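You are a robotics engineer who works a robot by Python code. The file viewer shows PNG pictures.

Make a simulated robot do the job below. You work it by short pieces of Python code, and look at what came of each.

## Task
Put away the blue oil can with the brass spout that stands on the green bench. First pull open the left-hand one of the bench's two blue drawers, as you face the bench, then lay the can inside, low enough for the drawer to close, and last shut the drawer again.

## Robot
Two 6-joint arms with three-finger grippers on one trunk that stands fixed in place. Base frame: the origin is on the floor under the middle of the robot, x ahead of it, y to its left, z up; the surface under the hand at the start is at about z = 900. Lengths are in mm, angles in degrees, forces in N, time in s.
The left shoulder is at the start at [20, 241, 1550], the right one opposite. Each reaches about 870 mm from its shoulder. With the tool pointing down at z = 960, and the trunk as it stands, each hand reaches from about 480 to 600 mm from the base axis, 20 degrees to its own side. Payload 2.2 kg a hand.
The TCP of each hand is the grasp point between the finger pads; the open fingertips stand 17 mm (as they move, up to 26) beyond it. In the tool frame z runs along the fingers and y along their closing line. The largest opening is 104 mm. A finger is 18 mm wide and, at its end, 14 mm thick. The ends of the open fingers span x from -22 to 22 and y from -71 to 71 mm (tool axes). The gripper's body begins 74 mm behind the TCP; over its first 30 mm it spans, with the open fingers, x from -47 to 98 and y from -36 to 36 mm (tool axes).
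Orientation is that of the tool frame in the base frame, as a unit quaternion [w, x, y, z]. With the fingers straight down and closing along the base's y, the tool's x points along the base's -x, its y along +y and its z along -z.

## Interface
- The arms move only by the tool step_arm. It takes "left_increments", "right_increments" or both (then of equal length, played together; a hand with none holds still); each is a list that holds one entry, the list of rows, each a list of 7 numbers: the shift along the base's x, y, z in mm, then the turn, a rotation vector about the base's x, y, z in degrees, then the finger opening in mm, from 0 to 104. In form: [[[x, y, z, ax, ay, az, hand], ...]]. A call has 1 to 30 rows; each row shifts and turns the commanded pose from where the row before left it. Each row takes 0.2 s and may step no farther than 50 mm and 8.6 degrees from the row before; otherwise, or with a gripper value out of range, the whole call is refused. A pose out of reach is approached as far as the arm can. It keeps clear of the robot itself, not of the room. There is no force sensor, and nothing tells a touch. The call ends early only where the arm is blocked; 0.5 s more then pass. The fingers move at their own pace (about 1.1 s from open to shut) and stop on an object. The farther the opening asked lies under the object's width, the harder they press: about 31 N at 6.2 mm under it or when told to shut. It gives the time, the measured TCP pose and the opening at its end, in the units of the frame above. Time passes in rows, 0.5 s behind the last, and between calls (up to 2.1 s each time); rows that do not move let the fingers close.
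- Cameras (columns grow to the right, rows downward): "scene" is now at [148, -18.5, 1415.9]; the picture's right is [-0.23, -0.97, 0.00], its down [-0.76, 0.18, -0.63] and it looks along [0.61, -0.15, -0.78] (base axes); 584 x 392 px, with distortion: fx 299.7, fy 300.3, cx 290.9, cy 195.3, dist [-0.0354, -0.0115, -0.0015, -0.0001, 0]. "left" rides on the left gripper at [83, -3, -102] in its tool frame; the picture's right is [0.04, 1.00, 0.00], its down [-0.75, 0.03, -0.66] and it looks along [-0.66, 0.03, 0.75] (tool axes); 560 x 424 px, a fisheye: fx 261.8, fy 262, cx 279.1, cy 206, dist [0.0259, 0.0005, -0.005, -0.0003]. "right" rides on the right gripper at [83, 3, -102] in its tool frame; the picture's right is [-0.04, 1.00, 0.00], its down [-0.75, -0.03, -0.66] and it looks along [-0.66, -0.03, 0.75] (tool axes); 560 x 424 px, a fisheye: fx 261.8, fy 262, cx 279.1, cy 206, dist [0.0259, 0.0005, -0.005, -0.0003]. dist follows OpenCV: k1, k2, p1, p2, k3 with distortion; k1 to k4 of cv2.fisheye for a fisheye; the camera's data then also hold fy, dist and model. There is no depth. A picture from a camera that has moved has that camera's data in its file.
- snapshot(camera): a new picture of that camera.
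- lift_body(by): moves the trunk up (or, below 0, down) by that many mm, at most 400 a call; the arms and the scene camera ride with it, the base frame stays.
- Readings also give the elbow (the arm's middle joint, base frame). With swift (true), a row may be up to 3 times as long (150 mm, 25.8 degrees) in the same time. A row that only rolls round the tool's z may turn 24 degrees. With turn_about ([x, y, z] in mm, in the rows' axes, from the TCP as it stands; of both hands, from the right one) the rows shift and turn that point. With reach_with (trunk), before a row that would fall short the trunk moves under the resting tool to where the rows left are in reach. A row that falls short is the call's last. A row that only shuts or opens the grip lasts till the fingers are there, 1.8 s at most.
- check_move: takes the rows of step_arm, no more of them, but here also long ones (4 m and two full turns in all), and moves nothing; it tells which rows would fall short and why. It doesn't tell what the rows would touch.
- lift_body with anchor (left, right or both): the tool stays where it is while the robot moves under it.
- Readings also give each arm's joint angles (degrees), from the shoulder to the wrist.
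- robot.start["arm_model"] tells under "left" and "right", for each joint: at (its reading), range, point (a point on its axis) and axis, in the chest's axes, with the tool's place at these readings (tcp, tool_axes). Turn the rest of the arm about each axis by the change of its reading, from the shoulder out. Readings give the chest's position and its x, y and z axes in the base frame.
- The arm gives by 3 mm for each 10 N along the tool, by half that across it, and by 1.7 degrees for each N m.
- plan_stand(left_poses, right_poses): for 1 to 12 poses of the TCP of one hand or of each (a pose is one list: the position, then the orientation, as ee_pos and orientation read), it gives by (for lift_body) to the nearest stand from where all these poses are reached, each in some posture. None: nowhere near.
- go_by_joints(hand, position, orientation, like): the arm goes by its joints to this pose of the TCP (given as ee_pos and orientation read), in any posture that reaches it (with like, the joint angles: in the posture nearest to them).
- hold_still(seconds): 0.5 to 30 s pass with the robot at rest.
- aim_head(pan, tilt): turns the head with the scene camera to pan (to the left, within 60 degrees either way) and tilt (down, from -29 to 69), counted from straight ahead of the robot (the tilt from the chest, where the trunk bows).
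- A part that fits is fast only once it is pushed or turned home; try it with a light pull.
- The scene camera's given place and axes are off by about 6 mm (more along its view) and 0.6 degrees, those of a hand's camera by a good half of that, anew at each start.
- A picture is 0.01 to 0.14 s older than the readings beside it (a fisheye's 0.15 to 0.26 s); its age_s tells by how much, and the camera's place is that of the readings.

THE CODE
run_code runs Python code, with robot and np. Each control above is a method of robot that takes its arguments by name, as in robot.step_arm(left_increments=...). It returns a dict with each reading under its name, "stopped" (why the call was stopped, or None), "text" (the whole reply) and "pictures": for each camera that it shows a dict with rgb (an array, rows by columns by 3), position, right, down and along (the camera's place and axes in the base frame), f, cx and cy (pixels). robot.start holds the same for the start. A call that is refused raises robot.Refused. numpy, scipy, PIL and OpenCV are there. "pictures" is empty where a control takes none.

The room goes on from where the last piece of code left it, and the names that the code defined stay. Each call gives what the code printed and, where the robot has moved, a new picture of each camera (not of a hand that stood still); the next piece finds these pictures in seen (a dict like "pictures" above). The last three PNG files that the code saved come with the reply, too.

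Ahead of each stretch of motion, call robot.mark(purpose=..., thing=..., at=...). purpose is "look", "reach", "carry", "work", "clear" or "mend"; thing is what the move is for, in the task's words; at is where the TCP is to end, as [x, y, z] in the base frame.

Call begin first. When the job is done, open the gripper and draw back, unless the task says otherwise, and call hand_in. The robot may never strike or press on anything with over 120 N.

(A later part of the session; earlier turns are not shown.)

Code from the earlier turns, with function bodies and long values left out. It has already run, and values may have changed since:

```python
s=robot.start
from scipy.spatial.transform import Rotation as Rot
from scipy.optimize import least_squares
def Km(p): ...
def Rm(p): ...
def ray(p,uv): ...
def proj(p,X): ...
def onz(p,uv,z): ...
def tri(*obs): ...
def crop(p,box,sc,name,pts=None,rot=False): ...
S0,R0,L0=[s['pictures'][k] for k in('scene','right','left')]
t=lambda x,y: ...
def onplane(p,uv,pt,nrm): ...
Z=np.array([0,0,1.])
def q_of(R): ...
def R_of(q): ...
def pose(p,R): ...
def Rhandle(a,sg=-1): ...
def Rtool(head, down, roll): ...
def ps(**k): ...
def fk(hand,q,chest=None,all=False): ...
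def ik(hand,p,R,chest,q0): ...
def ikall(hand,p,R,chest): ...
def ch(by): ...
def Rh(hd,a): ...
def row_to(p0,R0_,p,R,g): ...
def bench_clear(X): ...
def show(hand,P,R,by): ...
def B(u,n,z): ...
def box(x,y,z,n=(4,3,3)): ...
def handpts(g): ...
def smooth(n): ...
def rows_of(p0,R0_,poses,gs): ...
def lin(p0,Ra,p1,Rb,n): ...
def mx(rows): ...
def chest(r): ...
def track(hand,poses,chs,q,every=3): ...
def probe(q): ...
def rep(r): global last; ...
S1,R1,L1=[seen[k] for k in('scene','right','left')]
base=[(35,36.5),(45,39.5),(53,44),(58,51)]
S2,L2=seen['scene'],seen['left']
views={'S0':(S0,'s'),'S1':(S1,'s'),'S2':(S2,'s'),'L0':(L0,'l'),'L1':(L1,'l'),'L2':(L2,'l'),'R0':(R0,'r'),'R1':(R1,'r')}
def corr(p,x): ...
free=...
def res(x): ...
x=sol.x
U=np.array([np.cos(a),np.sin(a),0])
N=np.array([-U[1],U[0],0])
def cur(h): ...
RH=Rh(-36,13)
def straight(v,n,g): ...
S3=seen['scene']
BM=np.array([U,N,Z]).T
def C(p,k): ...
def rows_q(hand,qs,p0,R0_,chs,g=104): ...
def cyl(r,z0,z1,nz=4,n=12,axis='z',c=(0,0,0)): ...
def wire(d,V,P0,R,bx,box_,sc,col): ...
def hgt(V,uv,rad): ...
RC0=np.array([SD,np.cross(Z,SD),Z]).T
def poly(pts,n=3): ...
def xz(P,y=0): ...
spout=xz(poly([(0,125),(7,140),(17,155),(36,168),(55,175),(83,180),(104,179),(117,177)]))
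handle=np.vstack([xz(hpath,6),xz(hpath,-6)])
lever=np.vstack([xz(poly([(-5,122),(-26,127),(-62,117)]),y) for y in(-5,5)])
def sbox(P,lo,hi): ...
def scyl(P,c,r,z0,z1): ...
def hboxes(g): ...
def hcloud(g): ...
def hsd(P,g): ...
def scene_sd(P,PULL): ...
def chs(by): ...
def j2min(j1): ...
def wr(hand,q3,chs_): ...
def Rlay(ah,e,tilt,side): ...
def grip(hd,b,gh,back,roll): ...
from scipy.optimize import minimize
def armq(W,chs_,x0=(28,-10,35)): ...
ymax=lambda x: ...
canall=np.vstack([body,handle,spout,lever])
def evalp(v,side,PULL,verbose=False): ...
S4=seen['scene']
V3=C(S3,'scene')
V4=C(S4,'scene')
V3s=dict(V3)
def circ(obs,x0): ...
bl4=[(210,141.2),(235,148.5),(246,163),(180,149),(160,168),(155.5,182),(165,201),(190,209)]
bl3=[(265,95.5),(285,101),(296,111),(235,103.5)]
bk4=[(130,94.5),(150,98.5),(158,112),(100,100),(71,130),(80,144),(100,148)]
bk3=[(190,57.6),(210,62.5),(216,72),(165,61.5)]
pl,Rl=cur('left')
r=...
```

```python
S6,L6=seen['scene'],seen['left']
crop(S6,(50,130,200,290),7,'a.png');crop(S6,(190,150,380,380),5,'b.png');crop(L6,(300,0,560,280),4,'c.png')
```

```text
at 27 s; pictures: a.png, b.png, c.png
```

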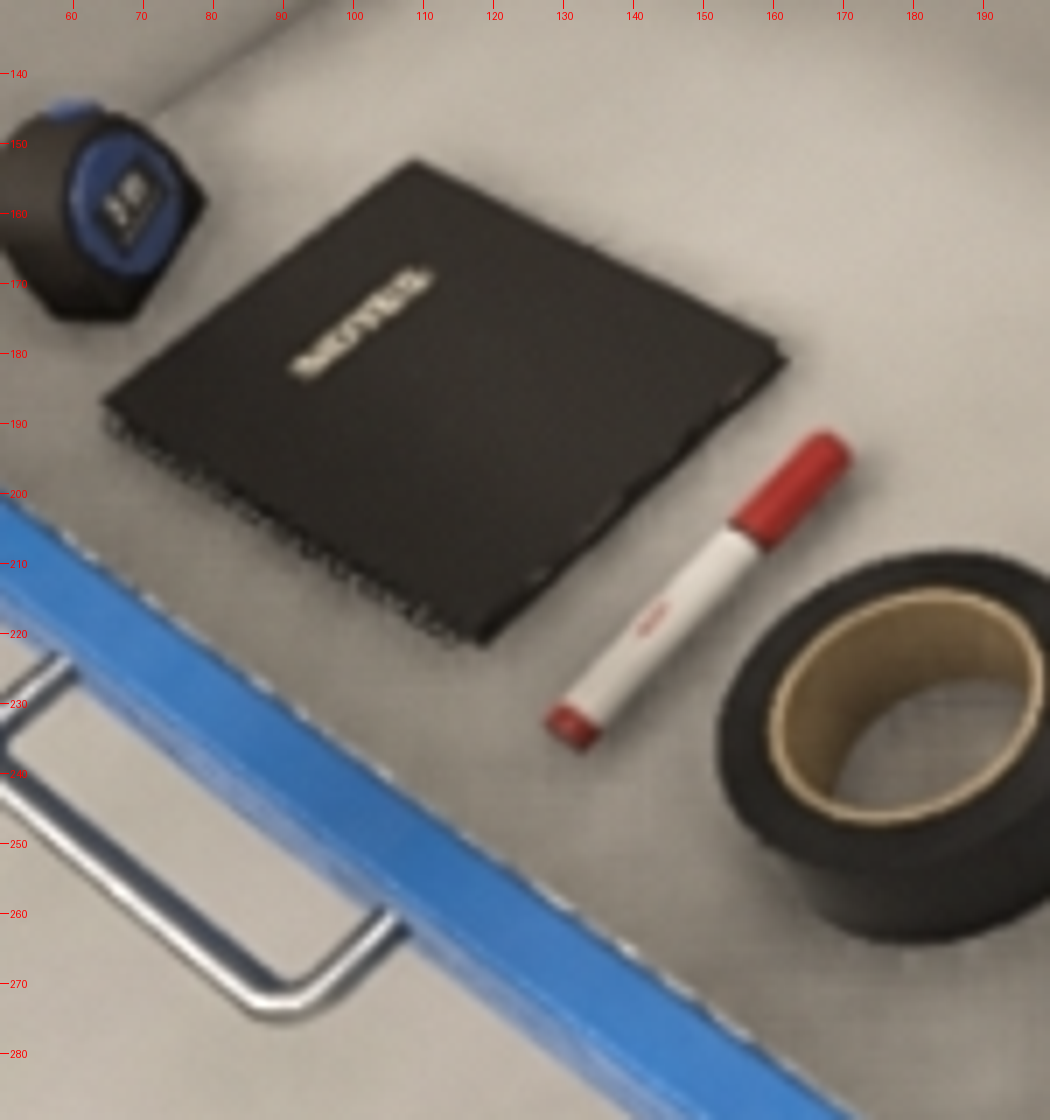

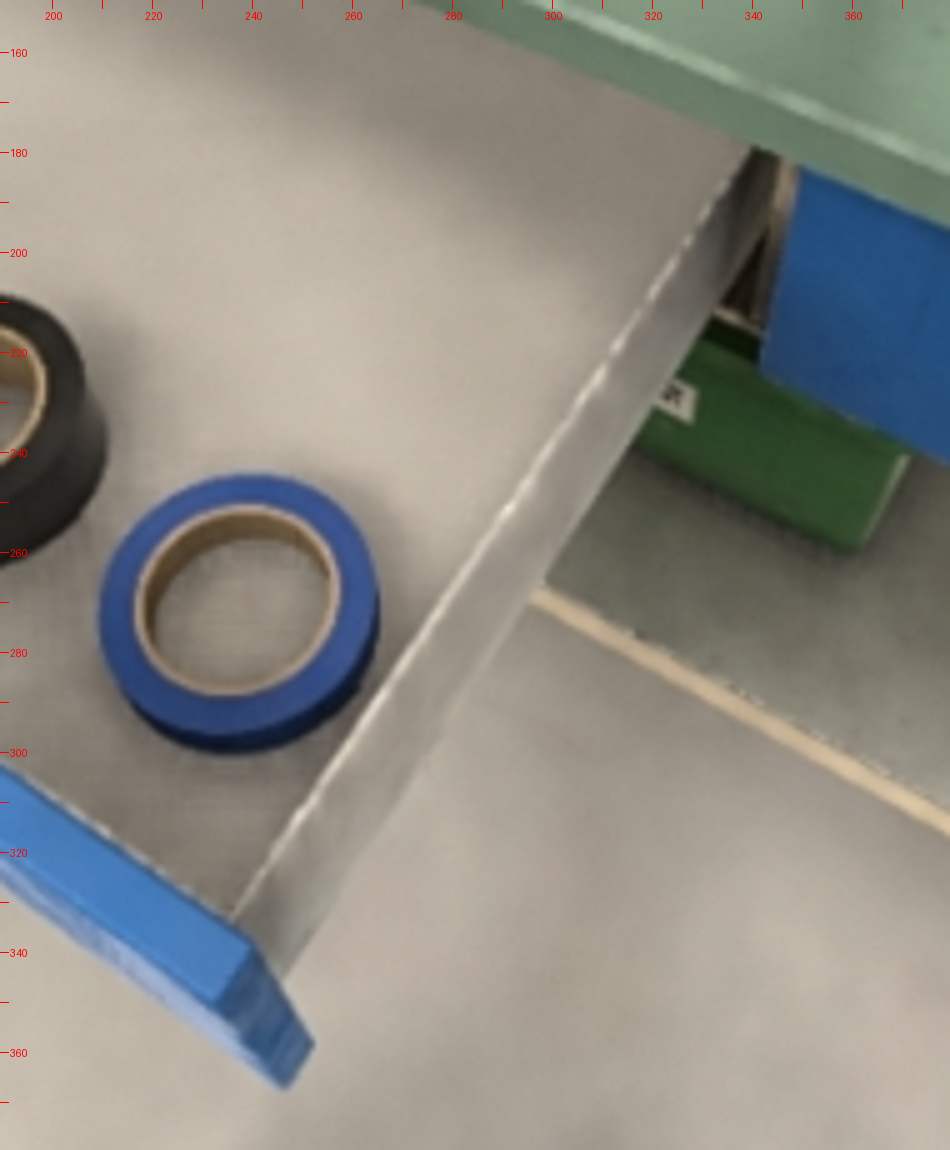

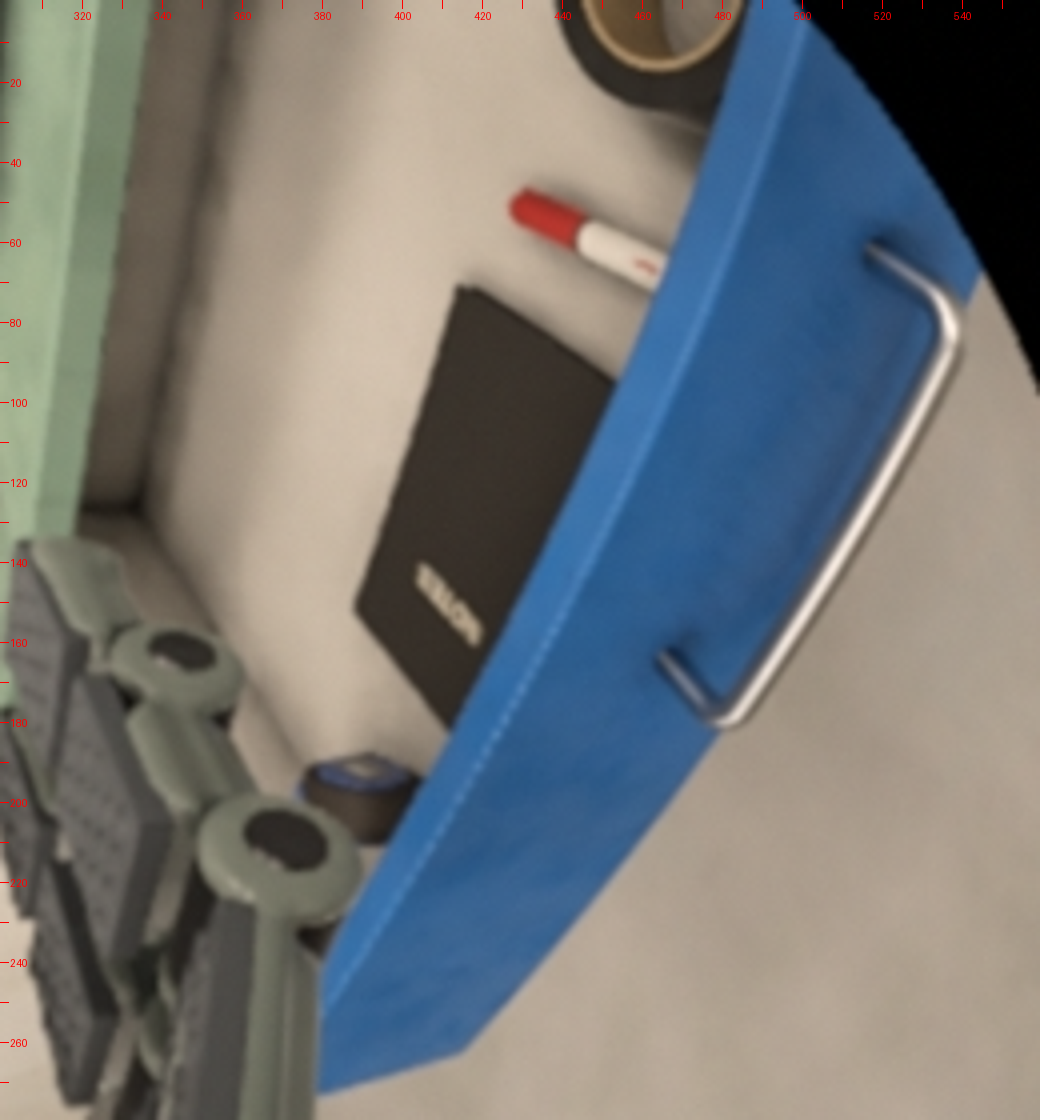

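```python
views.update({'S4':(S4,'s'),'S6':(S6,'s'),'L6':(L6,'l')})
free.update({'bookbot':{'S4':(108.7,80.3),'S6':(162.2,181),'L6':(414,70.8)},'booktop':{'S4':(106,75.3),'S6':(160,178),'L6':(417.5,71)},
'bookfar':{'S4':(45,53.3),'S6':(108.5,152),'L6':(388,151.5)},'booknear':{'S4':(38,125),'S6':(118.5,222)},
'mark':{'S4':(70,116),'S6':(142.5,218),'L6':(461,66)},
'oTRb':{'S4':(173,235),'S6':(239.5,337.5)},'oBR':{'S4':(208.5,326.5),'S6':(246.5,367.5)},'oBRb':{'S4':(220,311.5),'S6':(252.3,358.5)},
'btn':dict(free['btn'],S6=(245.5,72))})
names=list(free);X0=np.array([tri(*[(views[v][0],uv) for v,uv in free[k].items()])[0] for k in names])
sol=least_squares(res,np.r_[x[:28],X0.ravel()],loss='soft_l1');x=sol.x
print('cams',x[:18].reshape(3,6).round(2).tolist());print('model',x[18:28])
for k,P in zip(names,x[28:].reshape(-1,3)):print(k,P,P@BM)
print(np.sqrt(np.mean(sol.fun**2)),np.abs(sol.fun).max())
CS={'scene':x[:6],'left':x[6:12],'right':x[12:18]}
V4=C(S4,'scene');V6=C(S6,'scene')
def line2(obs,axis):
    # line parallel to axis, seen in several views: returns the two other bench coordinates
    A=[];b=[]
    for V,uv in obs:
        o,d=ray(V,uv);nn=np.cross(d,axis);nn/=np.linalg.norm(nn);A.append(nn);b.append(nn@o)
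    A.append(axis);b.append(0);X=np.linalg.lstsq(np.array(A),np.array(b),rcond=None)[0];return X@BM,np.abs(np.array(A)@X-b).max().round(1)
print('wall top',line2([(V4,(200,216)),(V4,(280,134)),(V4,(320,92)),(V6,(249,313)),(V6,(291,251.5)),(V6,(320,208))],N))
print('wall bot',line2([(V4,(209,290)),(V4,(300,177)),(V6,(247,345)),(V6,(296,267)),(V6,(331,212))],N))
print('edge low',line2([(V4,(280,1)),(V4,(340,15)),(V6,(274,150)),(V6,(340,178.7)),(C(L6,'left'),(333,20)),(C(L6,'left'),(320,120)),(C(L2,'left'),(166,20))],U))
print('edge top',line2([(V4,(400,1)),(V6,(310,155)),(V6,(360,175.5)),(C(L6,'left'),(322,20)),(C(L6,'left'),(310,120))],U))
bl6=[(240,244.3),(258,251),(265.3,268),(220,251),(209.3,272),(220,292.5),(238,297)]
print('blue',circ([(V4,p) for p in bl4]+[(V6,p) for p in bl6],[*B(325,-275,755)[:2],755,55]))
bk6=[(185,208),(206.5,225),(165,215),(151.7,236),(160,250)]
print('black',circ([(V4,p) for p in bk4]+[(V6,p) for p in bk6],[*B(468,-275,780)[:2],780,55]))
V0=C(R0,'right');V1r=C(R1,'right')
for z in(903,906,909):
    P=np.array([onz(V0,b,z)[:2] for b in [(104,118.5),(112,114.5),(120,116),(128,121),(134,129),(137.5,139),(136.5,148)]]+[onz(V1r,b,z)[:2] for b in base])
    r_=least_squares(lambda q:np.linalg.norm(P-q[:2],axis=1)-q[2],[550,-434,36]);print(z,r_.x,r_.fun)
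```

```text
cams [[3.34, -1.82, -6.06, -0.41, -0.35, 0.59], [4.96, 1.52, 4.27, 0.14, 0.2, 0.07], [-0.96, 0.31, -2.74, 0.21, -0.12, 0.33]]
model [  44.9 -507.5 -472.9  789.3  529.6  690.5  205.3 1010.1  709.7  858.7]
disc [ 678.5 -350.6  911.2] [ 233.1 -727.3  911.2]
btn [858.5 -74.  918.4] [ 555.9 -658.5  918.4]
n1 [1046.2  225.4  907.8] [ 900.1 -578.8  907.8]
n2 [1112.8  289.5  905.3] [ 992.6 -580.4  905.3]
n3 [1149.1  259.2  909.1] [ 996.9 -627.5  909.1]
tip [ 463.1 -353.1 1083.9] [  78.8 -577.1 1083.9]
cap [ 545.8 -434.8 1013.2] [  79.7 -693.3 1013.2]
lab1 [996.4  61.7 397.5] [ 749.3 -659.6  397.5]
lab2 [ 691.1 -242.9  399.6] [ 318.1 -659.9  399.6]
bookbot [728.1 191.1 725. ] [ 650.7 -378.6  725. ]
booktop [727.8 192.7 733.8] [ 651.6 -377.2  733.8]
bookfar [871.6 343.  732.7] [ 859.6 -372.3  732.7]
booknear [620.1 290.7 724.2] [ 644.5 -231.8  724.2]
mark [605.  227.8 739.1] [ 589.3 -265.7  739.1]
oTRb [264.5  29.8 854.7] [ 208.4 -165.6  854.7]
oBR [248.9  41.  712.8] [ 205.2 -146.6  712.8]
oBRb [261.   28.7 712. ] [ 205.2 -163.9  712. ]
0.7694206206006564 4.454490899223202
wall top (array([227.3,   0. , 818.8]), np.float64(0.7))
wall bot (array([228.1,   0. , 712.6]), np.float64(1.6))
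edge low (array([   0. , -500.8,  867.8]), np.float64(3.4))
edge top (array([   0., -503.,  894.]), np.float64(0.7))
blue (array([ 320. , -278.5,  746.6,   56.3]), np.float64(1.4919128341435979))
black (array([ 468.8, -277.8,  772. ,   57.1]), np.float64(1.973022860546692))
903 [ 547.7 -439.1   37.3] [-1.1  1.   0.8  0.7  0.1  0.4  0.3 -1.4 -0.9 -0.2  0.3]
906 [ 545.8 -435.1   36.3] [-0.5  0.7  0.  -0.4 -1.1 -0.5  0.1  0.5  0.5  0.5  0.2]
909 [ 543.8 -431.    35.3] [ 0.1  0.4 -0.8 -1.7 -2.4 -1.3 -0.   2.3  1.9  1.3  0.2]
at 27 s; pictures: none, as the robot has not moved
```

```python
ZF=725.
def scene_sd(P,PULL=None):
    Q=P@BM
    return {'bench':sbox(Q,(-700,-1200,853),(1100,-492,907)).min(),
     'side':sbox(Q,(221,-1000,715),(230,-165,826)).min(),
     'front':sbox(Q,(204,-166,710),(1010,-146,860)).min(),
     'blue':scyl(Q,(320,-278.5),57,725,749).min(),'black':scyl(Q,(469,-278),58,725,774).min(),
     'floor':Q[:,2].min()-ZF}
def chs(by): return np.array([1.3,0,1549.+by]),np.eye(3)
tab=np.array([wr('right',(j1,j2min(j1),28),chs(-150))[5] for j1 in np.arange(10,50,2.)])
CC=np.array([545.8,-434.8,905.])
def evalp(v,side=-1,verbose=False):
    hd,b,ah,e,u_,n_=v
    P,R,pc,Rc=grip(hd,b,40,1,0);RL=Rlay(ah,e,0,side);Gc=B(u_,n_,ZF+36.3);O=Gc-RL[:,2]*40
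    Rt=RL@Rc;Pt=O+RL@pc;m={}
    for nm,Q,g in[('sp',spout,100),('hn',handle,73)]: m['grip_'+nm]=min(hsd((Q-pc)@Rc,g).values())+(5 if nm=='hn' else -2)
    W=Pt-Rt[:,2]*212
    hp=np.vstack([hcloud(90)@Rt.T+Pt,W+48*np.array([-N,-Z,(-N-Z)/1.414])])
    for k,d in scene_sd(hp).items(): m['hand_'+k]=d+(5 if k=='floor' else 0)
    cp=canall@RL.T+O
    for dz in(0,40,80,120):
        for k,d in scene_sd(cp+Z*dz).items():
            if k!='floor': m['can_'+k]=min(m.get('can_'+k,1e9),d)
    m['handle_floor']=(handle@RL.T+O)[:,2].min()-ZF+14
    m['reach']=ymax(W[0])-W[1]
    if verbose: print('  v',np.array(v),'W',W,'Pt',Pt,{k:round(float(d)) for k,d in m.items() if d<30})
    a=np.array(list(m.values()));return -2*np.log(np.exp(-a/2).sum())
for v0 in([-94,48,-115,28,405,-390],[-90,45,-125,27,400,-410]):
    r_=minimize(lambda v:-evalp(v),v0,method='Nelder-Mead',options=dict(maxfev=900,initial_simplex=np.vstack([v0,v0+np.diag([4,4,6,3,10,10])])))
    print(round(-r_.fun,1));evalp(r_.x,-1,True)
```

```text
10.2
  v [ -95.    47.8 -116.1   30.8  409.  -397.2] W [ 481.3 -125.   902.6] Pt [569.7   6.7 762. ] {'grip_sp': 18, 'grip_hn': 13, 'hand_bench': 16, 'hand_blue': 26, 'hand_black': 27, 'hand_floor': 14, 'can_bench': 17, 'can_side': 17, 'can_black': 22, 'handle_floor': 13, 'reach': 15}
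10.2
  v [ -95.    47.8 -116.1   30.8  409.  -397.2] W [ 481.3 -125.   902.6] Pt [569.7   6.7 762. ] {'grip_sp': 18, 'grip_hn': 13, 'hand_bench': 16, 'hand_blue': 26, 'hand_black': 27, 'hand_floor': 14, 'can_bench': 17, 'can_side': 17, 'can_black': 22, 'handle_floor': 13, 'reach': 15}
at 27 s; pictures: none, as the robot has not moved
```

```python
def segd(P,a,b):
    t_=np.clip((P-a)@(b-a)/((b-a)@(b-a)),0,1);return np.linalg.norm(P-a-t_[:,None]*(b-a),axis=1)
pr,Rr=cur('right');CH=chest(last)
PG,RG,pc,Rc=grip(-95,48,40,1,0)
PP=PG-RG[:,2]*85
n=18
rposes=lin(pr,Rr,PP,RG,n)
rposes=[(p+np.array([12,8,14])*np.sin(np.pi*k),R) for (p,R),k in zip(rposes,smooth(n))]
fin=lin(PP,RG,PG,RG,6)
canw=np.vstack([canall,cyl(36.3,64,64,1,24)])@RC0.T+CC;spw=spout@RC0.T+CC
q=np.array(last['right_joint angles'])
for i,(p,R) in enumerate(rposes+fin):
    q,e=ik('right',p,R,CH,q);pts=fk('right',q,CH,True)[2]
    if i%2==1: print(i,p,q,round(e,1),'hand-spout',round(min(hsd((spw-p)@R,104).values())),'arm-spout',round(segd(spw,pts[3],pts[5]).min()-48),'minz',(hcloud(104)@R.T+p)[:,2].min().round(),'j2lim',j2min(q[0]).round(1))
rr=rows_of(pr,Rr,rposes,[104]*n);print(mx(rr))
print(robot.check_move(right_increments=[rr+rows_of(PP,RG,fin,[104]*6)])['text'])
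```

```text
1 [ 517.6 -221.2 1043.8] [ -3.2  -3.5   0.  111.4  -0.8 -51.9  -2.6] 0.0 hand-spout 66 arm-spout 145 minz 1008.0 j2lim -8.2
3 [ 526.3 -238.  1044.6] [ -0.7  -7.    0.  109.5 -14.7 -54.3  10.9] 0.0 hand-spout 58 arm-spout 151 minz 1012.0 j2lim -8.2
5 [ 534.8 -257.1 1044.3] [  3.2  -9.7   0.  105.7 -28.2 -58.8  25.3] 0.0 hand-spout 48 arm-spout 154 minz 1016.0 j2lim -8.2
7 [ 541.7 -277.3 1042.1] [  8.  -10.6   0.  100.4 -38.6 -65.3  39.2] 0.0 hand-spout 40 arm-spout 154 minz 1015.0 j2lim -8.2
9 [ 546.5 -298.8 1037.5] [ 13.6  -9.8   0.   93.5 -45.1 -73.2  52.1] 0.0 hand-spout 35 arm-spout 150 minz 1010.0 j2lim -8.2
11 [ 549.4 -321.7 1030.7] [ 19.7  -7.8   0.   85.1 -47.9 -81.5  64.2] 0.0 hand-spout 33 arm-spout 141 minz 1003.0 j2lim -8.7
13 [ 550.6 -345.6 1021.9] [ 26.2  -4.9   0.   75.  -47.3 -89.2  75.9] 0.0 hand-spout 34 arm-spout 124 minz 993.0 j2lim -10.3
15 [ 550.8 -368.1 1012.8] [ 32.7  -1.9   0.   63.8 -44.4 -94.8  86.7] 0.0 hand-spout 36 arm-spout 105 minz 983.0 j2lim -12.1
17 [ 550.8 -377.5 1008.9] [ 35.7  -0.6   0.   58.3 -42.6 -96.4  91.4] 0.0 hand-spout 38 arm-spout 97 minz 979.0 j2lim -13.0
19 [ 549.3 -394.7  989.7] [ 35.6   1.2   0.   54.9 -40.9 -93.2  92.9] 0.0 hand-spout 37 arm-spout 77 minz 959.0 j2lim -12.9
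21 [ 547.4 -416.9  965. ] [ 36.1   3.4   0.   49.5 -39.2 -88.5  95.1] 0.0 hand-spout 24 arm-spout 51 minz 935.0 j2lim -13.1
23 [ 545.9 -434.1  945.7] [ 37.1   5.    0.   44.  -38.2 -84.4  97. ] 0.0 hand-spout 20 arm-spout 32 minz 915.0 j2lim -13.4
(np.float64(13.0), np.float64(6.71))
right hand would fall short: row 6, 7, 8, 9, 10, 11, 12, 13, 14, 15, 16, 17 (row 6: the arm would meet the robot's body; short by 8.0 mm and 5.0 degrees; another posture of the arm reaches the last pose; with reach_with the robot looks for a place from which the rows are in reach)
at 27 s; pictures: scene
```

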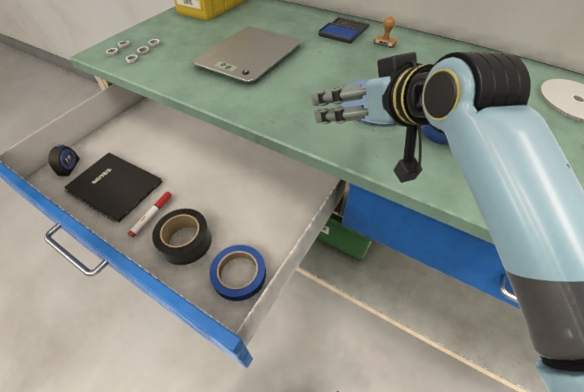

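```python
q0=np.array(last['right_joint angles']);q0,_=ik('right',pr,Rr,CH,q0)
qP,_=ik('right',PP,RG,CH,[35,0,0,58,-42,-96,91])
n=18
def jpath(hand,qa,qb,ks,CH,bump=np.zeros(7)): return [fk(hand,qa+(qb-qa)*k+bump*np.sin(np.pi*k),CH) for k in ks]
rposes=jpath('right',q0,qP,smooth(n),CH,np.array([0,-2.5,0,0,0,0,0]))
q=q0
for i,(p,R) in enumerate(rposes):
    q,e=ik('right',p,R,CH,q);pts=fk('right',q,CH,True)[2]
    if i%2==1: print(i,p,q,round(e,1),'hand-spout',round(min(hsd((spw-p)@R,104).values())),'arm-spout',round(segd(spw,pts[3],pts[5]).min()-48),'minz',(hcloud(104)@R.T+p)[:,2].min().round())
rr=rows_of(pr,Rr,rposes,[104]*n);print(mx(rr))
print(robot.check_move(right_increments=[rr+rows_of(PP,RG,fin,[104]*6)])['text'])
```

```text
1 [ 520.5 -217.7 1030.5] [ -2.   -2.2   0.  109.1   2.8 -53.6  -3.3] 0.0 hand-spout 67 arm-spout 134 minz 1001.0
3 [ 533.8 -227.  1003.7] [  2.8  -3.    0.  102.7  -2.9 -59.1   8.7] 0.0 hand-spout 70 arm-spout 118 minz 976.0
5 [ 544.7 -239.8  981.1] [  8.   -3.5   0.   95.6  -9.2 -65.   21.9] 0.0 hand-spout 77 arm-spout 107 minz 951.0
7 [ 552.1 -256.9  966.6] [ 13.3  -3.8   0.   88.6 -15.5 -70.9  35. ] 0.0 hand-spout 78 arm-spout 103 minz 937.0
9 [ 556.4 -279.3  961. ] [ 18.5  -3.6   0.   81.5 -21.8 -76.9  48.1] 0.0 hand-spout 75 arm-spout 103 minz 934.0
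11 [ 557.8 -306.7  964.8] [ 23.7  -3.    0.   74.4 -28.1 -82.8  61.3] 0.0 hand-spout 68 arm-spout 102 minz 936.0
13 [ 556.4 -337.5  978.2] [ 29.   -2.1   0.   67.4 -34.4 -88.8  74.4] 0.0 hand-spout 54 arm-spout 99 minz 947.0
15 [ 552.9 -366.1  998.4] [ 33.7  -1.    0.   61.  -40.2 -94.2  86.4] 0.0 hand-spout 42 arm-spout 97 minz 967.0
17 [ 550.8 -377.5 1008.9] [ 35.7  -0.6   0.   58.3 -42.6 -96.4  91.4] 0.0 hand-spout 38 arm-spout 97 minz 979.0
(np.float64(18.6), np.float64(8.0))
every row is in reach
at 27 s; pictures: scene
```

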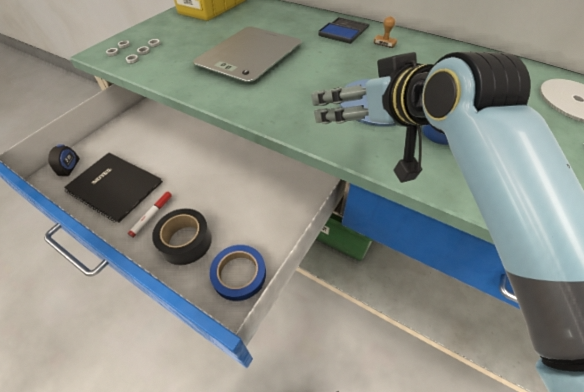

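```python
rp=[(np.array([p[0],p[1]-10*np.sin(np.pi*k),pr[2]+(PP[2]-pr[2])*k]),R) for (p,R),k in zip(rposes,smooth(n))]
q=q0;worst=1e9
for i,(p,R) in enumerate(rp):
    q,e=ik('right',p,R,CH,q);d=min(hsd((canw-p)@R,104).values());worst=min(worst,d)
    if i%2==1: print(i,p,q,round(e,1),round(d),(hcloud(104)@R.T+p)[:,2].min().round())
rr=rows_of(pr,Rr,rp,[104]*n);print(mx(rr),worst)
ck=robot.check_move(right_increments=[rr])['text'];print(ck)
if 'every row' in ck and worst>15:
    robot.mark(purpose='reach',thing='blue oil can',at=[float(v) for v in PG])
    r=robot.step_arm(right_increments=[rr]);rep(r)
```

```text
1 [ 520.5 -219.3 1041.6] [ -1.6  -2.    0.  110.7   2.9 -55.7  -3. ] 0.0 65 1012.0
3 [ 533.8 -232.1 1037.5] [  4.1  -2.2   0.  107.5  -2.2 -65.1   8.7] 0.0 59 1010.0
5 [ 544.7 -247.9 1032.9] [  9.9  -2.5   0.  102.9  -7.8 -74.1  20.7] 0.0 54 1003.0
7 [ 552.1 -266.7 1028.4] [ 15.3  -2.6   0.   97.2 -13.8 -81.3  32.4] 0.0 49 999.0
9 [ 556.4 -289.1 1023.8] [ 20.3  -2.6   0.   90.4 -20.2 -86.9  44.3] 0.0 44 997.0
11 [ 557.8 -314.8 1019.3] [ 24.9  -2.2   0.   82.5 -27.1 -91.   56.9] 0.0 38 991.0
13 [ 556.4 -342.6 1014.8] [ 29.4  -1.6   0.   73.3 -34.1 -93.9  70.7] 0.0 34 984.0
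15 [ 552.9 -367.6 1010.6] [ 33.7  -0.9   0.   63.2 -40.2 -95.8  84.9] 0.0 35 980.0
17 [ 550.8 -377.5 1008.9] [ 35.7  -0.6   0.   58.3 -42.6 -96.4  91.4] 0.0 38 979.0
(np.float64(14.2), np.float64(8.0)) 34.32252635719573
every row is in reach
stopped None
time 31.3
left_ee_pos [459.1, 386.1, 1093.7]
left_orientation [0.292, -0.342, 0.704, -0.549]
left_finger_gap 33.9
left_joint angles [-17.6, 53.3, 0.0, 97.5, 138.3, -29.0, -5.7]
left_elbow [-12.2, 518.9, 1230.6]
right_ee_pos [548.1, -377.8, 1009.3]
right_orientation [0.243, 0.688, 0.63, -0.266]
right_finger_gap 104.2
right_joint angles [35.3, -0.7, 0.0, 58.9, -43.0, -96.7, 91.2]
right_elbow [243.8, -240.1, 1174.4]
right joints allow a turn about the tool's z of [80.0, -260.0]
trunk travel left (down, up) [-632.0, 110.0]
chest position [1.3, -0.3, 1436.9]
chest axes [[1.0, 0.0, -0.0028], [0.0, 1.0, 0.0], [0.0028, 0.0, 1.0]]
head pan, tilt [-13.5, 51.1]
at 31 s; pictures: scene, right
```

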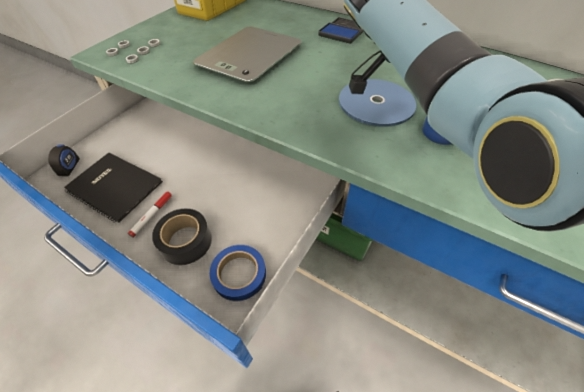

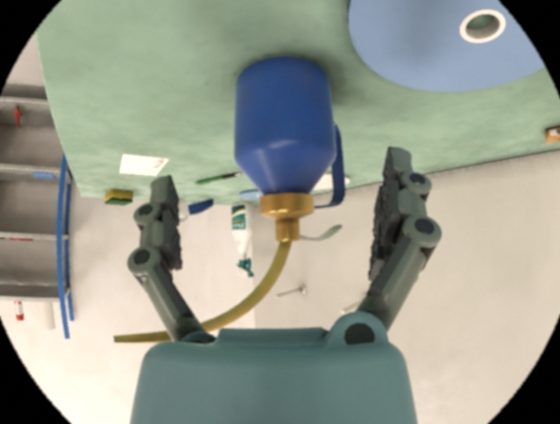

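```python
R7=seen['right'];V7=C(R7,'right');pr,Rr=cur('right')
dense=np.vstack([cyl(36.3,0,64,2,48),cyl(18.5,93,105,2,24),cyl(7.7,125,125,1,12),handle,spout,lever])
crop(R7,(210,40,370,260),6,'a.png',pts=proj(V7,dense@RC0.T+CC));crop(R7,(210,40,370,260),6,'b.png')
crop(R7,(100,120,450,360),4,'c.png',pts=np.vstack([proj(V7,spout@RC0.T+CC),proj(V7,[pr+Rr@np.array(v) for v in[(0,0,0),(9,-52,17),(-9,-52,17),(22,52,17),(4,52,17),(-22,52,17)]])]))
print(tri((V7,(482.5,26)),(C(R0,'right'),t(559,610)),(C(seen['scene'],'scene'),(377.5,99.5)),(V1r,(151,81))))
print(tri((V7,(113.5,339)),(V0,(61.5,134)),(V1r,(12.3,302))))
```

```text
(array([ 680.3, -351.5,  909.4]), array([1.4, 0.1, 2.1, 1. ]))
(array([ 461.3, -350.4, 1083.7]), array([1.8, 2. , 0.9]))
at 31 s; pictures: a.png, b.png, c.png
```

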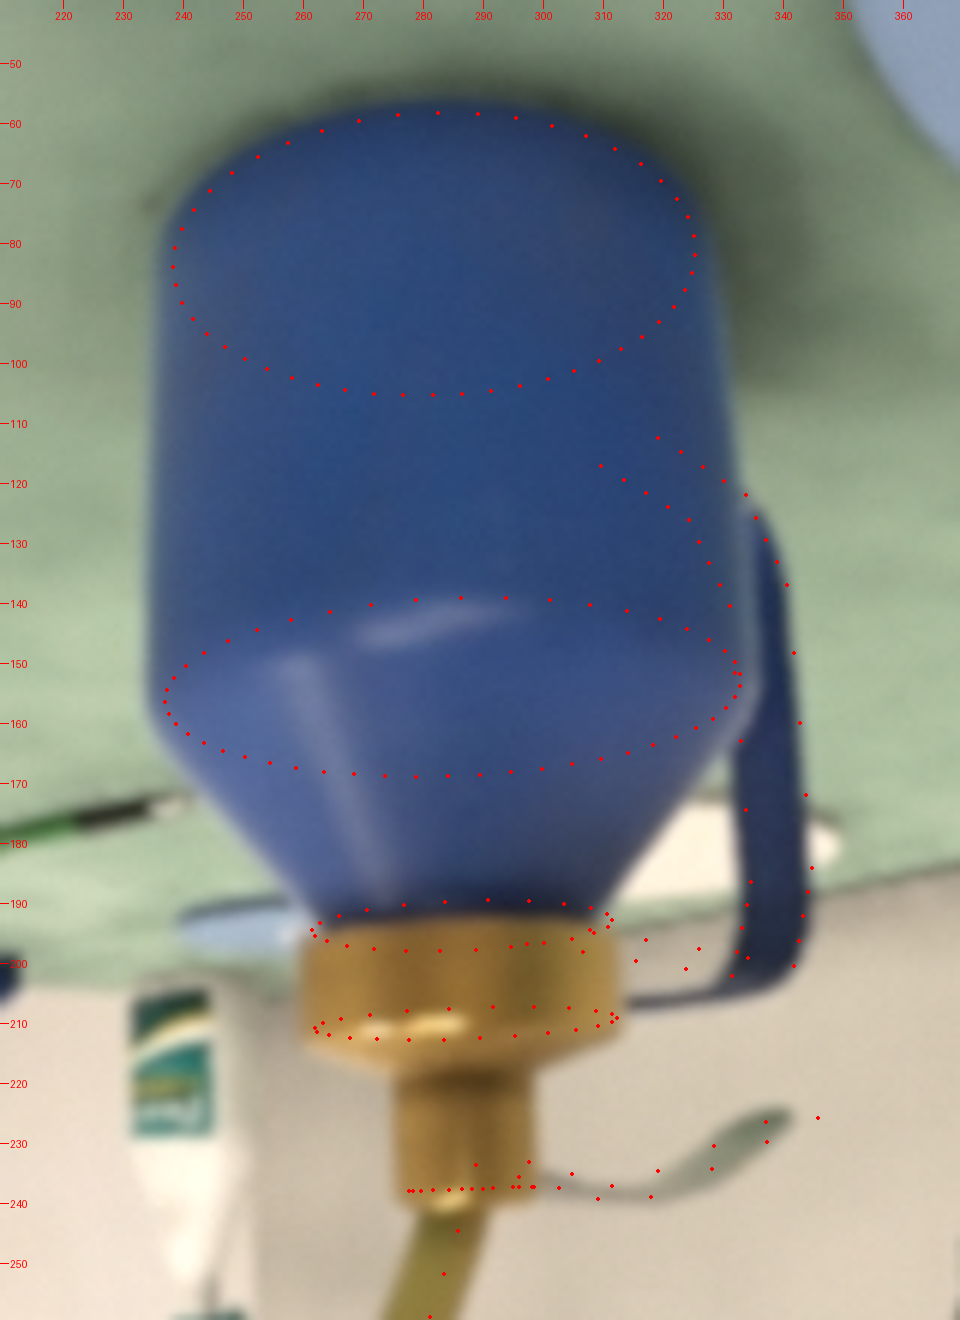

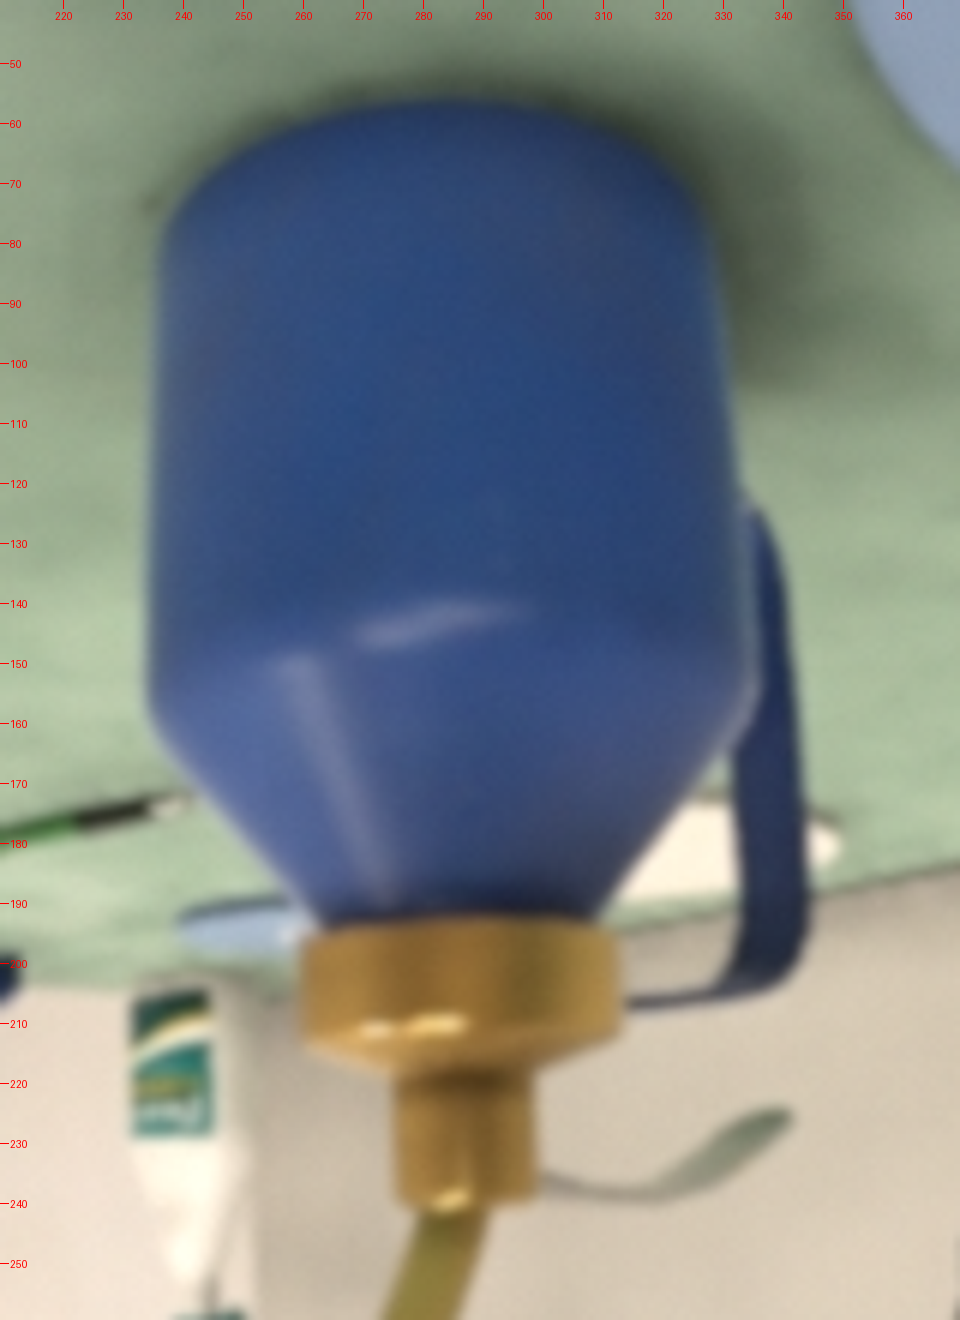

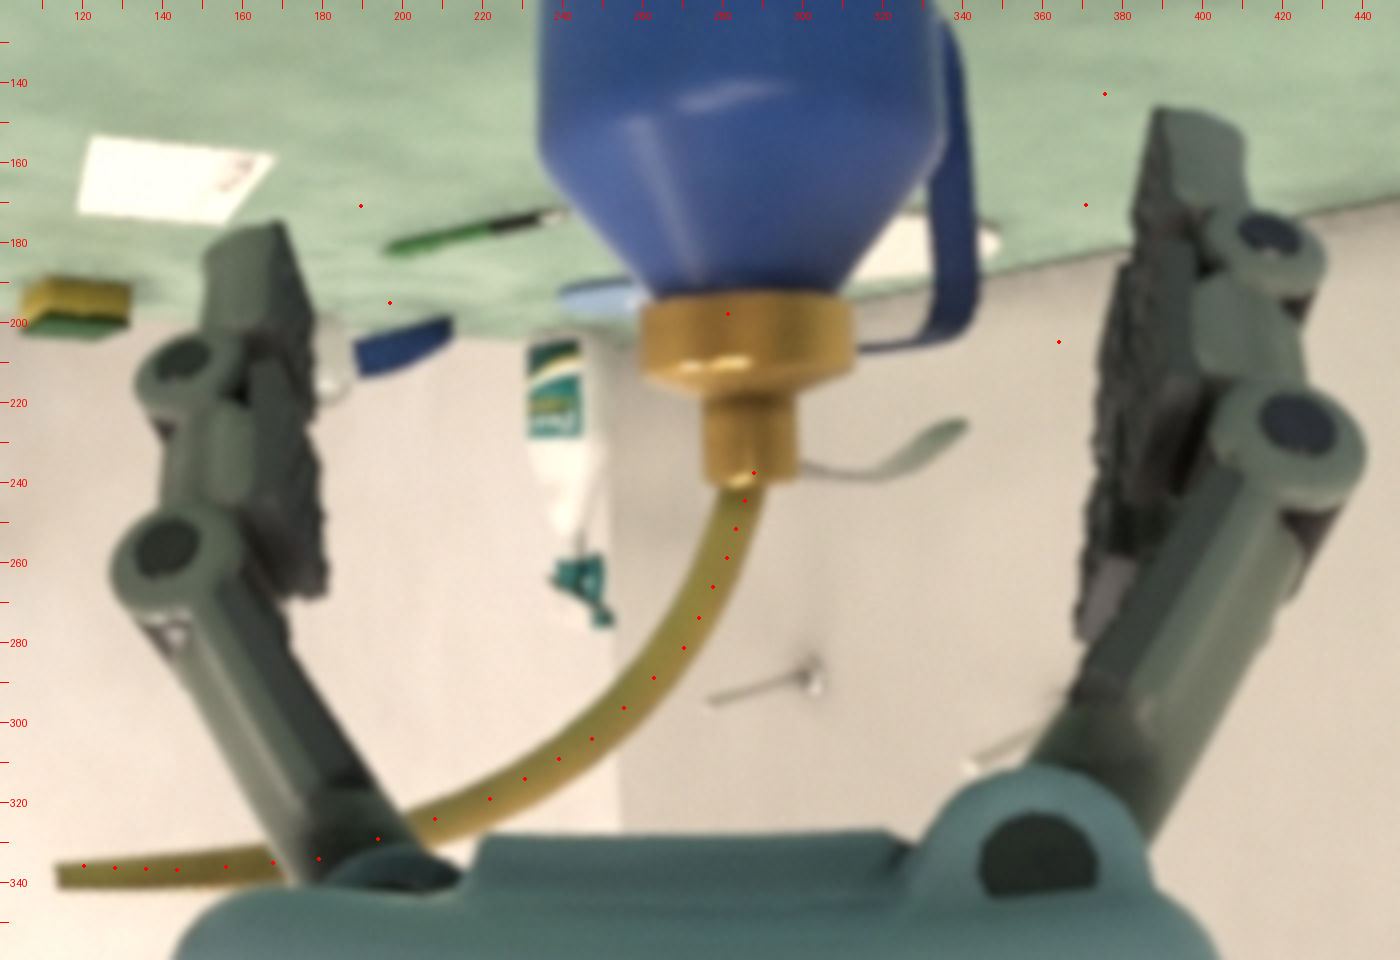

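```python
sil=[(V7,(235.5,95)),(V7,(233.8,150)),(V7,(329,90)),(V7,(335.8,150)),(V0,(92,127.5)),(V0,(82,135)),(V0,(128,161)),(V0,(118,174)),(V1r,(57,65)),(V1r,(53,112))]
def fs(v):
    o=[]
    for V,uv in sil:
        p,d=ray(V,uv);o.append(abs(np.cross(np.r_[d[:2]/np.linalg.norm(d[:2]),0],np.r_[v[:2]-p[:2],0])[2])-v[2])
    return o
r_=least_squares(fs,[546,-435,37]);print(r_.x,r_.fun);cx_,cy_,rad=r_.x
for V,uv in[(V7,(283,56)),(V7,(262,59.5)),(V7,(305,59)),(V0,(120,116)),(V0,(134,129)),(V1r,(45,39.5))]:
    p,d=ray(V,uv);a_=d[:2]@d[:2];e_=p[:2]-r_.x[:2];b_=d[:2]@e_;c_=e_@e_-(rad-.7)**2;tt=(-b_-np.sqrt(max(b_*b_-a_*c_,0)))/a_;print((p+tt*d)[2].round(1),end=' ')
print()
for uv,xt in[((169,175),9),((177,203),9),((387,147),22),((382,178),22)]:
    X=onplane(V7,uv,pr+Rr[:,0]*xt,Rr[:,0]);print('  finger',(X-pr)@Rr)
print(Rot.from_matrix(Rr@RG.T).as_rotvec(degrees=True),pr-PP)
```

```text
[ 545.8 -434.8   37.9] [ 0.5  0.9  0.4  0.7 -1.1 -0.1  0.1  0.4 -1.2 -0.5]
903.5 903.7 903.4 907.6 909.1 906.4 
  finger [  9.  -64.4  14.3]
  finger [  9.  -51.  -11.5]
  finger [22.  57.  12.7]
  finger [ 22.   44.6 -15.6]
[-0.2  0.1 -0.1] [-2.7 -0.3  0.4]
at 31 s; pictures: none, as the robot has not moved
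```

```python
crop(L0,(120,130,440,240),5,'a.png');crop(R0,(120,130,440,240),5,'b.png')
p0=np.array(s['left_ee_pos']);R0l=R_of(s['left_orientation']);VL=C(L0,'left')
for uv,xt in[((157,161.5),9),((164.5,190),9),((388.5,148.5),22),((381,176),22)]:
    X=onplane(VL,uv,p0+R0l[:,0]*xt,R0l[:,0]);print('  left finger',(X-p0)@R0l)
print((V7['position']-pr)@Rr,(VL['position']-p0)@R0l)
```

```text
left finger [  9.  -61.3  15. ]
  left finger [  9.  -47.5 -10.2]
  left finger [22.  61.5 14.1]
  left finger [ 22.   48.2 -12.5]
[  85.7    2.6 -105. ] [  79.8    2.2 -100.7]
at 31 s; pictures: a.png, b.png
```

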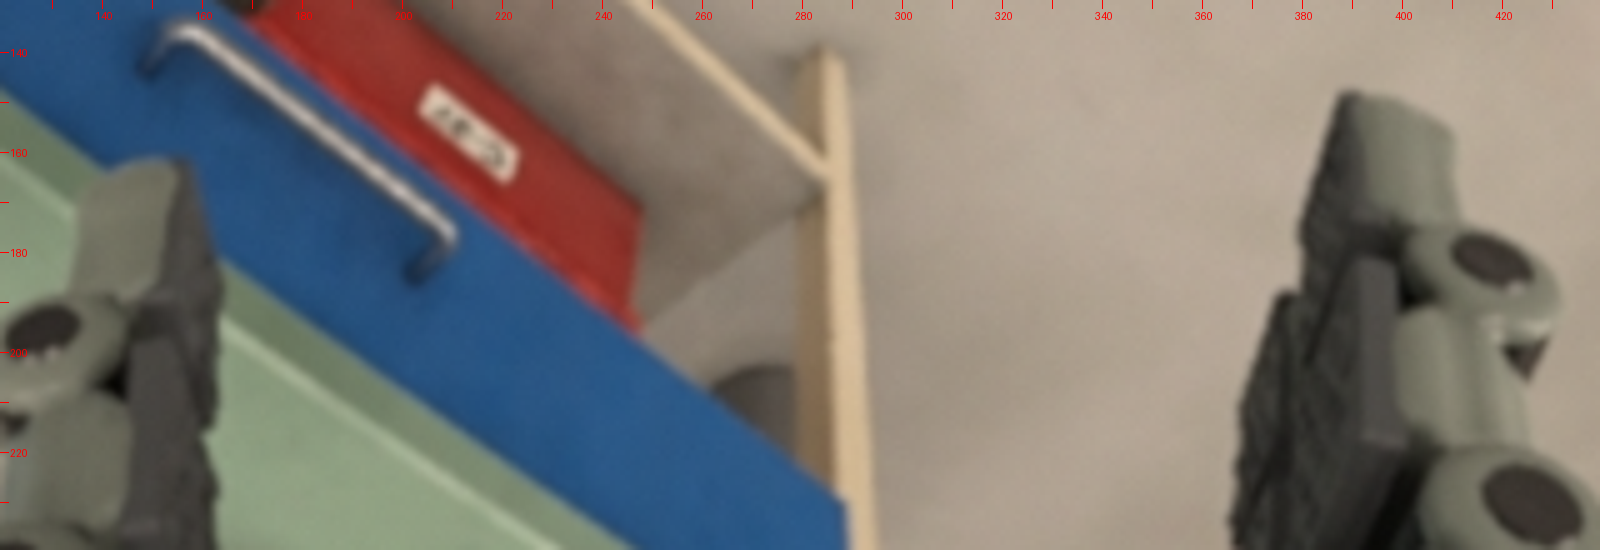

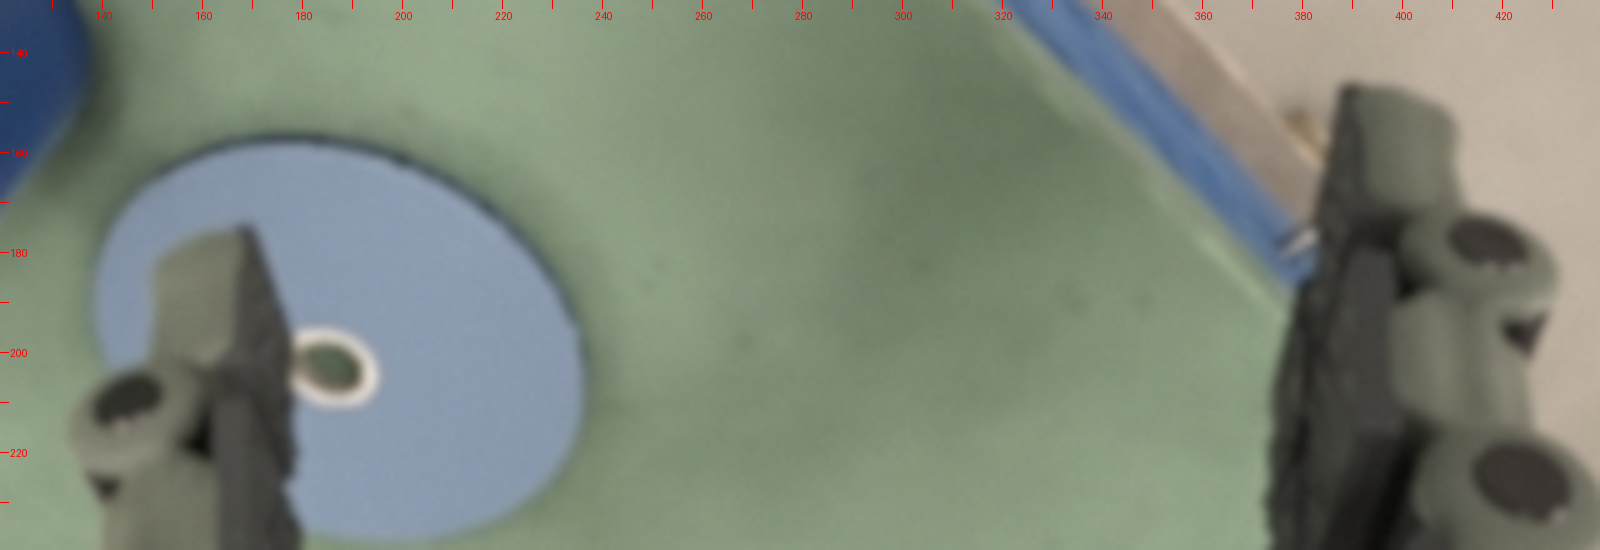

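```python
CS['right']=CS['right'].copy();CS['right'][0]+=3.5
V7=C(R7,'right');V0=C(R0,'right');V1r=C(R1,'right')
sil=[(V7,(235.5,95)),(V7,(233.8,150)),(V7,(329,90)),(V7,(335.8,150)),(V0,(92,127.5)),(V0,(82,135)),(V0,(128,161)),(V0,(118,174)),(V1r,(57,65)),(V1r,(53,112))]
r_=least_squares(fs,[546,-435,37]);print(r_.x,r_.fun)
CC=np.array([r_.x[0],r_.x[1],904.]);RAD=r_.x[2]
body=np.vstack([cyl(RAD,0,65,2,24),cyl(19.5,94,107,2,12)])
hpath=poly([(-16,101),(-55,99),(-63,88),(-62,35),(-55,22),(-37,18)],4);handle=np.vstack([xz(hpath,6),xz(hpath,-6)])
spout=spout+[0,0,2];canall=np.vstack([body,handle,spout,lever+[0,0,2]])
PG,RG,pc,Rc=grip(-95,48,40,-1,0);print(PG)
fin=lin(pr,Rr,PG,RG,7)
for p,R in fin: print(((CC+Z*40-p)@R),round(min(hsd((spout@RC0.T+CC-p)@R,104).values())),round(min(hsd((handle@RC0.T+CC-p)@R,104).values())))
rr=rows_of(pr,Rr,fin,[104]*7)
ck=robot.check_move(right_increments=[rr])['text'];print(ck)
if 'every row' in ck:
    robot.mark(purpose='reach',thing='blue oil can',at=[float(v) for v in PG])
    r=robot.step_arm(right_increments=[rr]);rep(r)
    R8=r['pictures']['right'];crop(R8,(100,0,460,340),3,'a.png',pts=proj(C(R8,'right'),canall@RC0.T+CC))
```

```text
[ 549.1 -436.6   38.6] [ 0.   0.4  0.   0.3 -0.7  0.3 -0.1  0.2 -0.6  0.1]
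[ 549.1 -437.2  943.3]
[ 0.5  5.7 80.4] 35 40
[ 0.4  4.7 65.6] 36 35
[ 0.3  3.6 50.7] 31 35
[ 0.2  2.6 35.9] 26 29
[ 0.1  1.5 21.1] 24 20
[0.  0.5 6.2] 22 10
[-0.  0. -1.] 20 5
every row is in reach
stopped None
time 33.2
left_ee_pos [459.2, 386.3, 1093.6]
left_orientation [0.292, -0.343, 0.704, -0.549]
left_finger_gap 33.9
left_joint angles [-17.6, 53.3, 0.0, 97.5, 138.3, -29.0, -5.7]
left_elbow [-12.2, 518.9, 1230.6]
right_ee_pos [549.0, -437.1, 942.4]
right_orientation [0.243, 0.688, 0.63, -0.266]
right_finger_gap 104.2
right_joint angles [38.5, 5.2, 0.0, 41.0, -38.5, -83.1, 97.9]
right_elbow [256.2, -275.0, 1190.8]
right joints allow a turn about the tool's z of [70.0, -270.0]
trunk travel left (down, up) [-632.0, 110.0]
chest position [1.4, 0.0, 1436.9]
chest axes [[1.0, 0.0, -0.0029], [0.0, 1.0, -0.0002], [0.0029, 0.0002, 1.0]]
head pan, tilt [-13.5, 51.1]
Traceback (most recent call last):
  File "code40", line 18, in <module>
    R8=r['pictures']['right'];crop(R8,(100,0,460,340),3,'a.png',pts=proj(C(R8,'right'),canall@RC0.T+CC))
       ~~~~~~~~~~~~~^^^^^^^^^
KeyError: 'right'
at 33 s; pictures: scene, right
```

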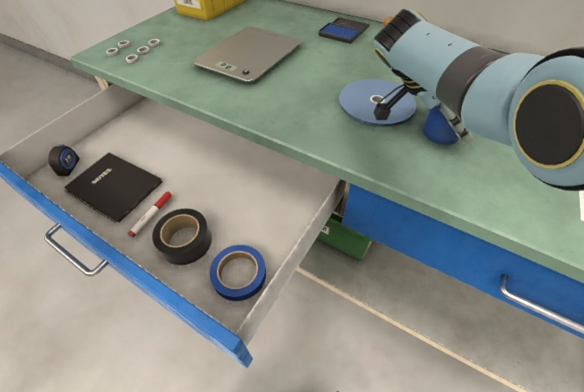

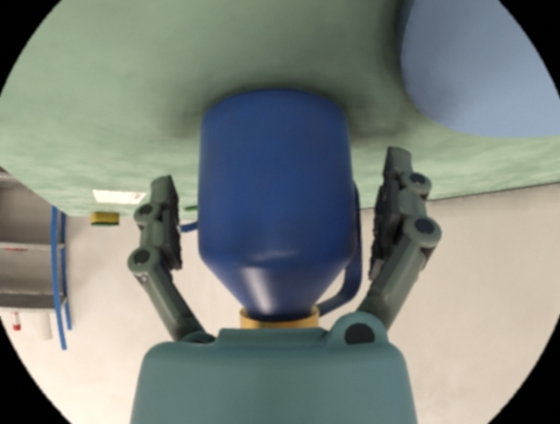

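```python
R8=seen['right'];crop(R8,(120,60,440,340),4,'a.png',pts=proj(C(R8,'right'),np.vstack([cyl(RAD,0,65,2,48),canall])@RC0.T+CC))
robot.mark(purpose='reach',thing='blue oil can',at=[float(v) for v in PG])
r=robot.step_arm(right_increments=[[[0,0,0,0,0,0,0]]]);rep(r)
```

```text
stopped None
time 34.3
left_ee_pos [459.1, 386.2, 1093.6]
left_orientation [0.293, -0.344, 0.704, -0.549]
left_finger_gap 33.9
left_joint angles [-17.6, 53.3, 0.0, 97.5, 138.3, -29.0, -5.7]
left_elbow [-12.2, 518.9, 1230.6]
right_ee_pos [549.6, -436.1, 944.1]
right_orientation [0.243, 0.688, 0.631, -0.263]
right_finger_gap 81.7
right_joint angles [38.4, 5.2, 0.0, 41.4, -38.2, -83.1, 97.7]
right_elbow [256.2, -275.0, 1190.8]
right joints allow a turn about the tool's z of [70.0, -270.0]
trunk travel left (down, up) [-632.0, 110.0]
chest position [1.3, -0.1, 1436.9]
chest axes [[1.0, 0.0, -0.0029], [0.0, 1.0, -0.0002], [0.0029, 0.0002, 1.0]]
head pan, tilt [-13.5, 51.1]
at 34 s; pictures: scene, right, a.png
```

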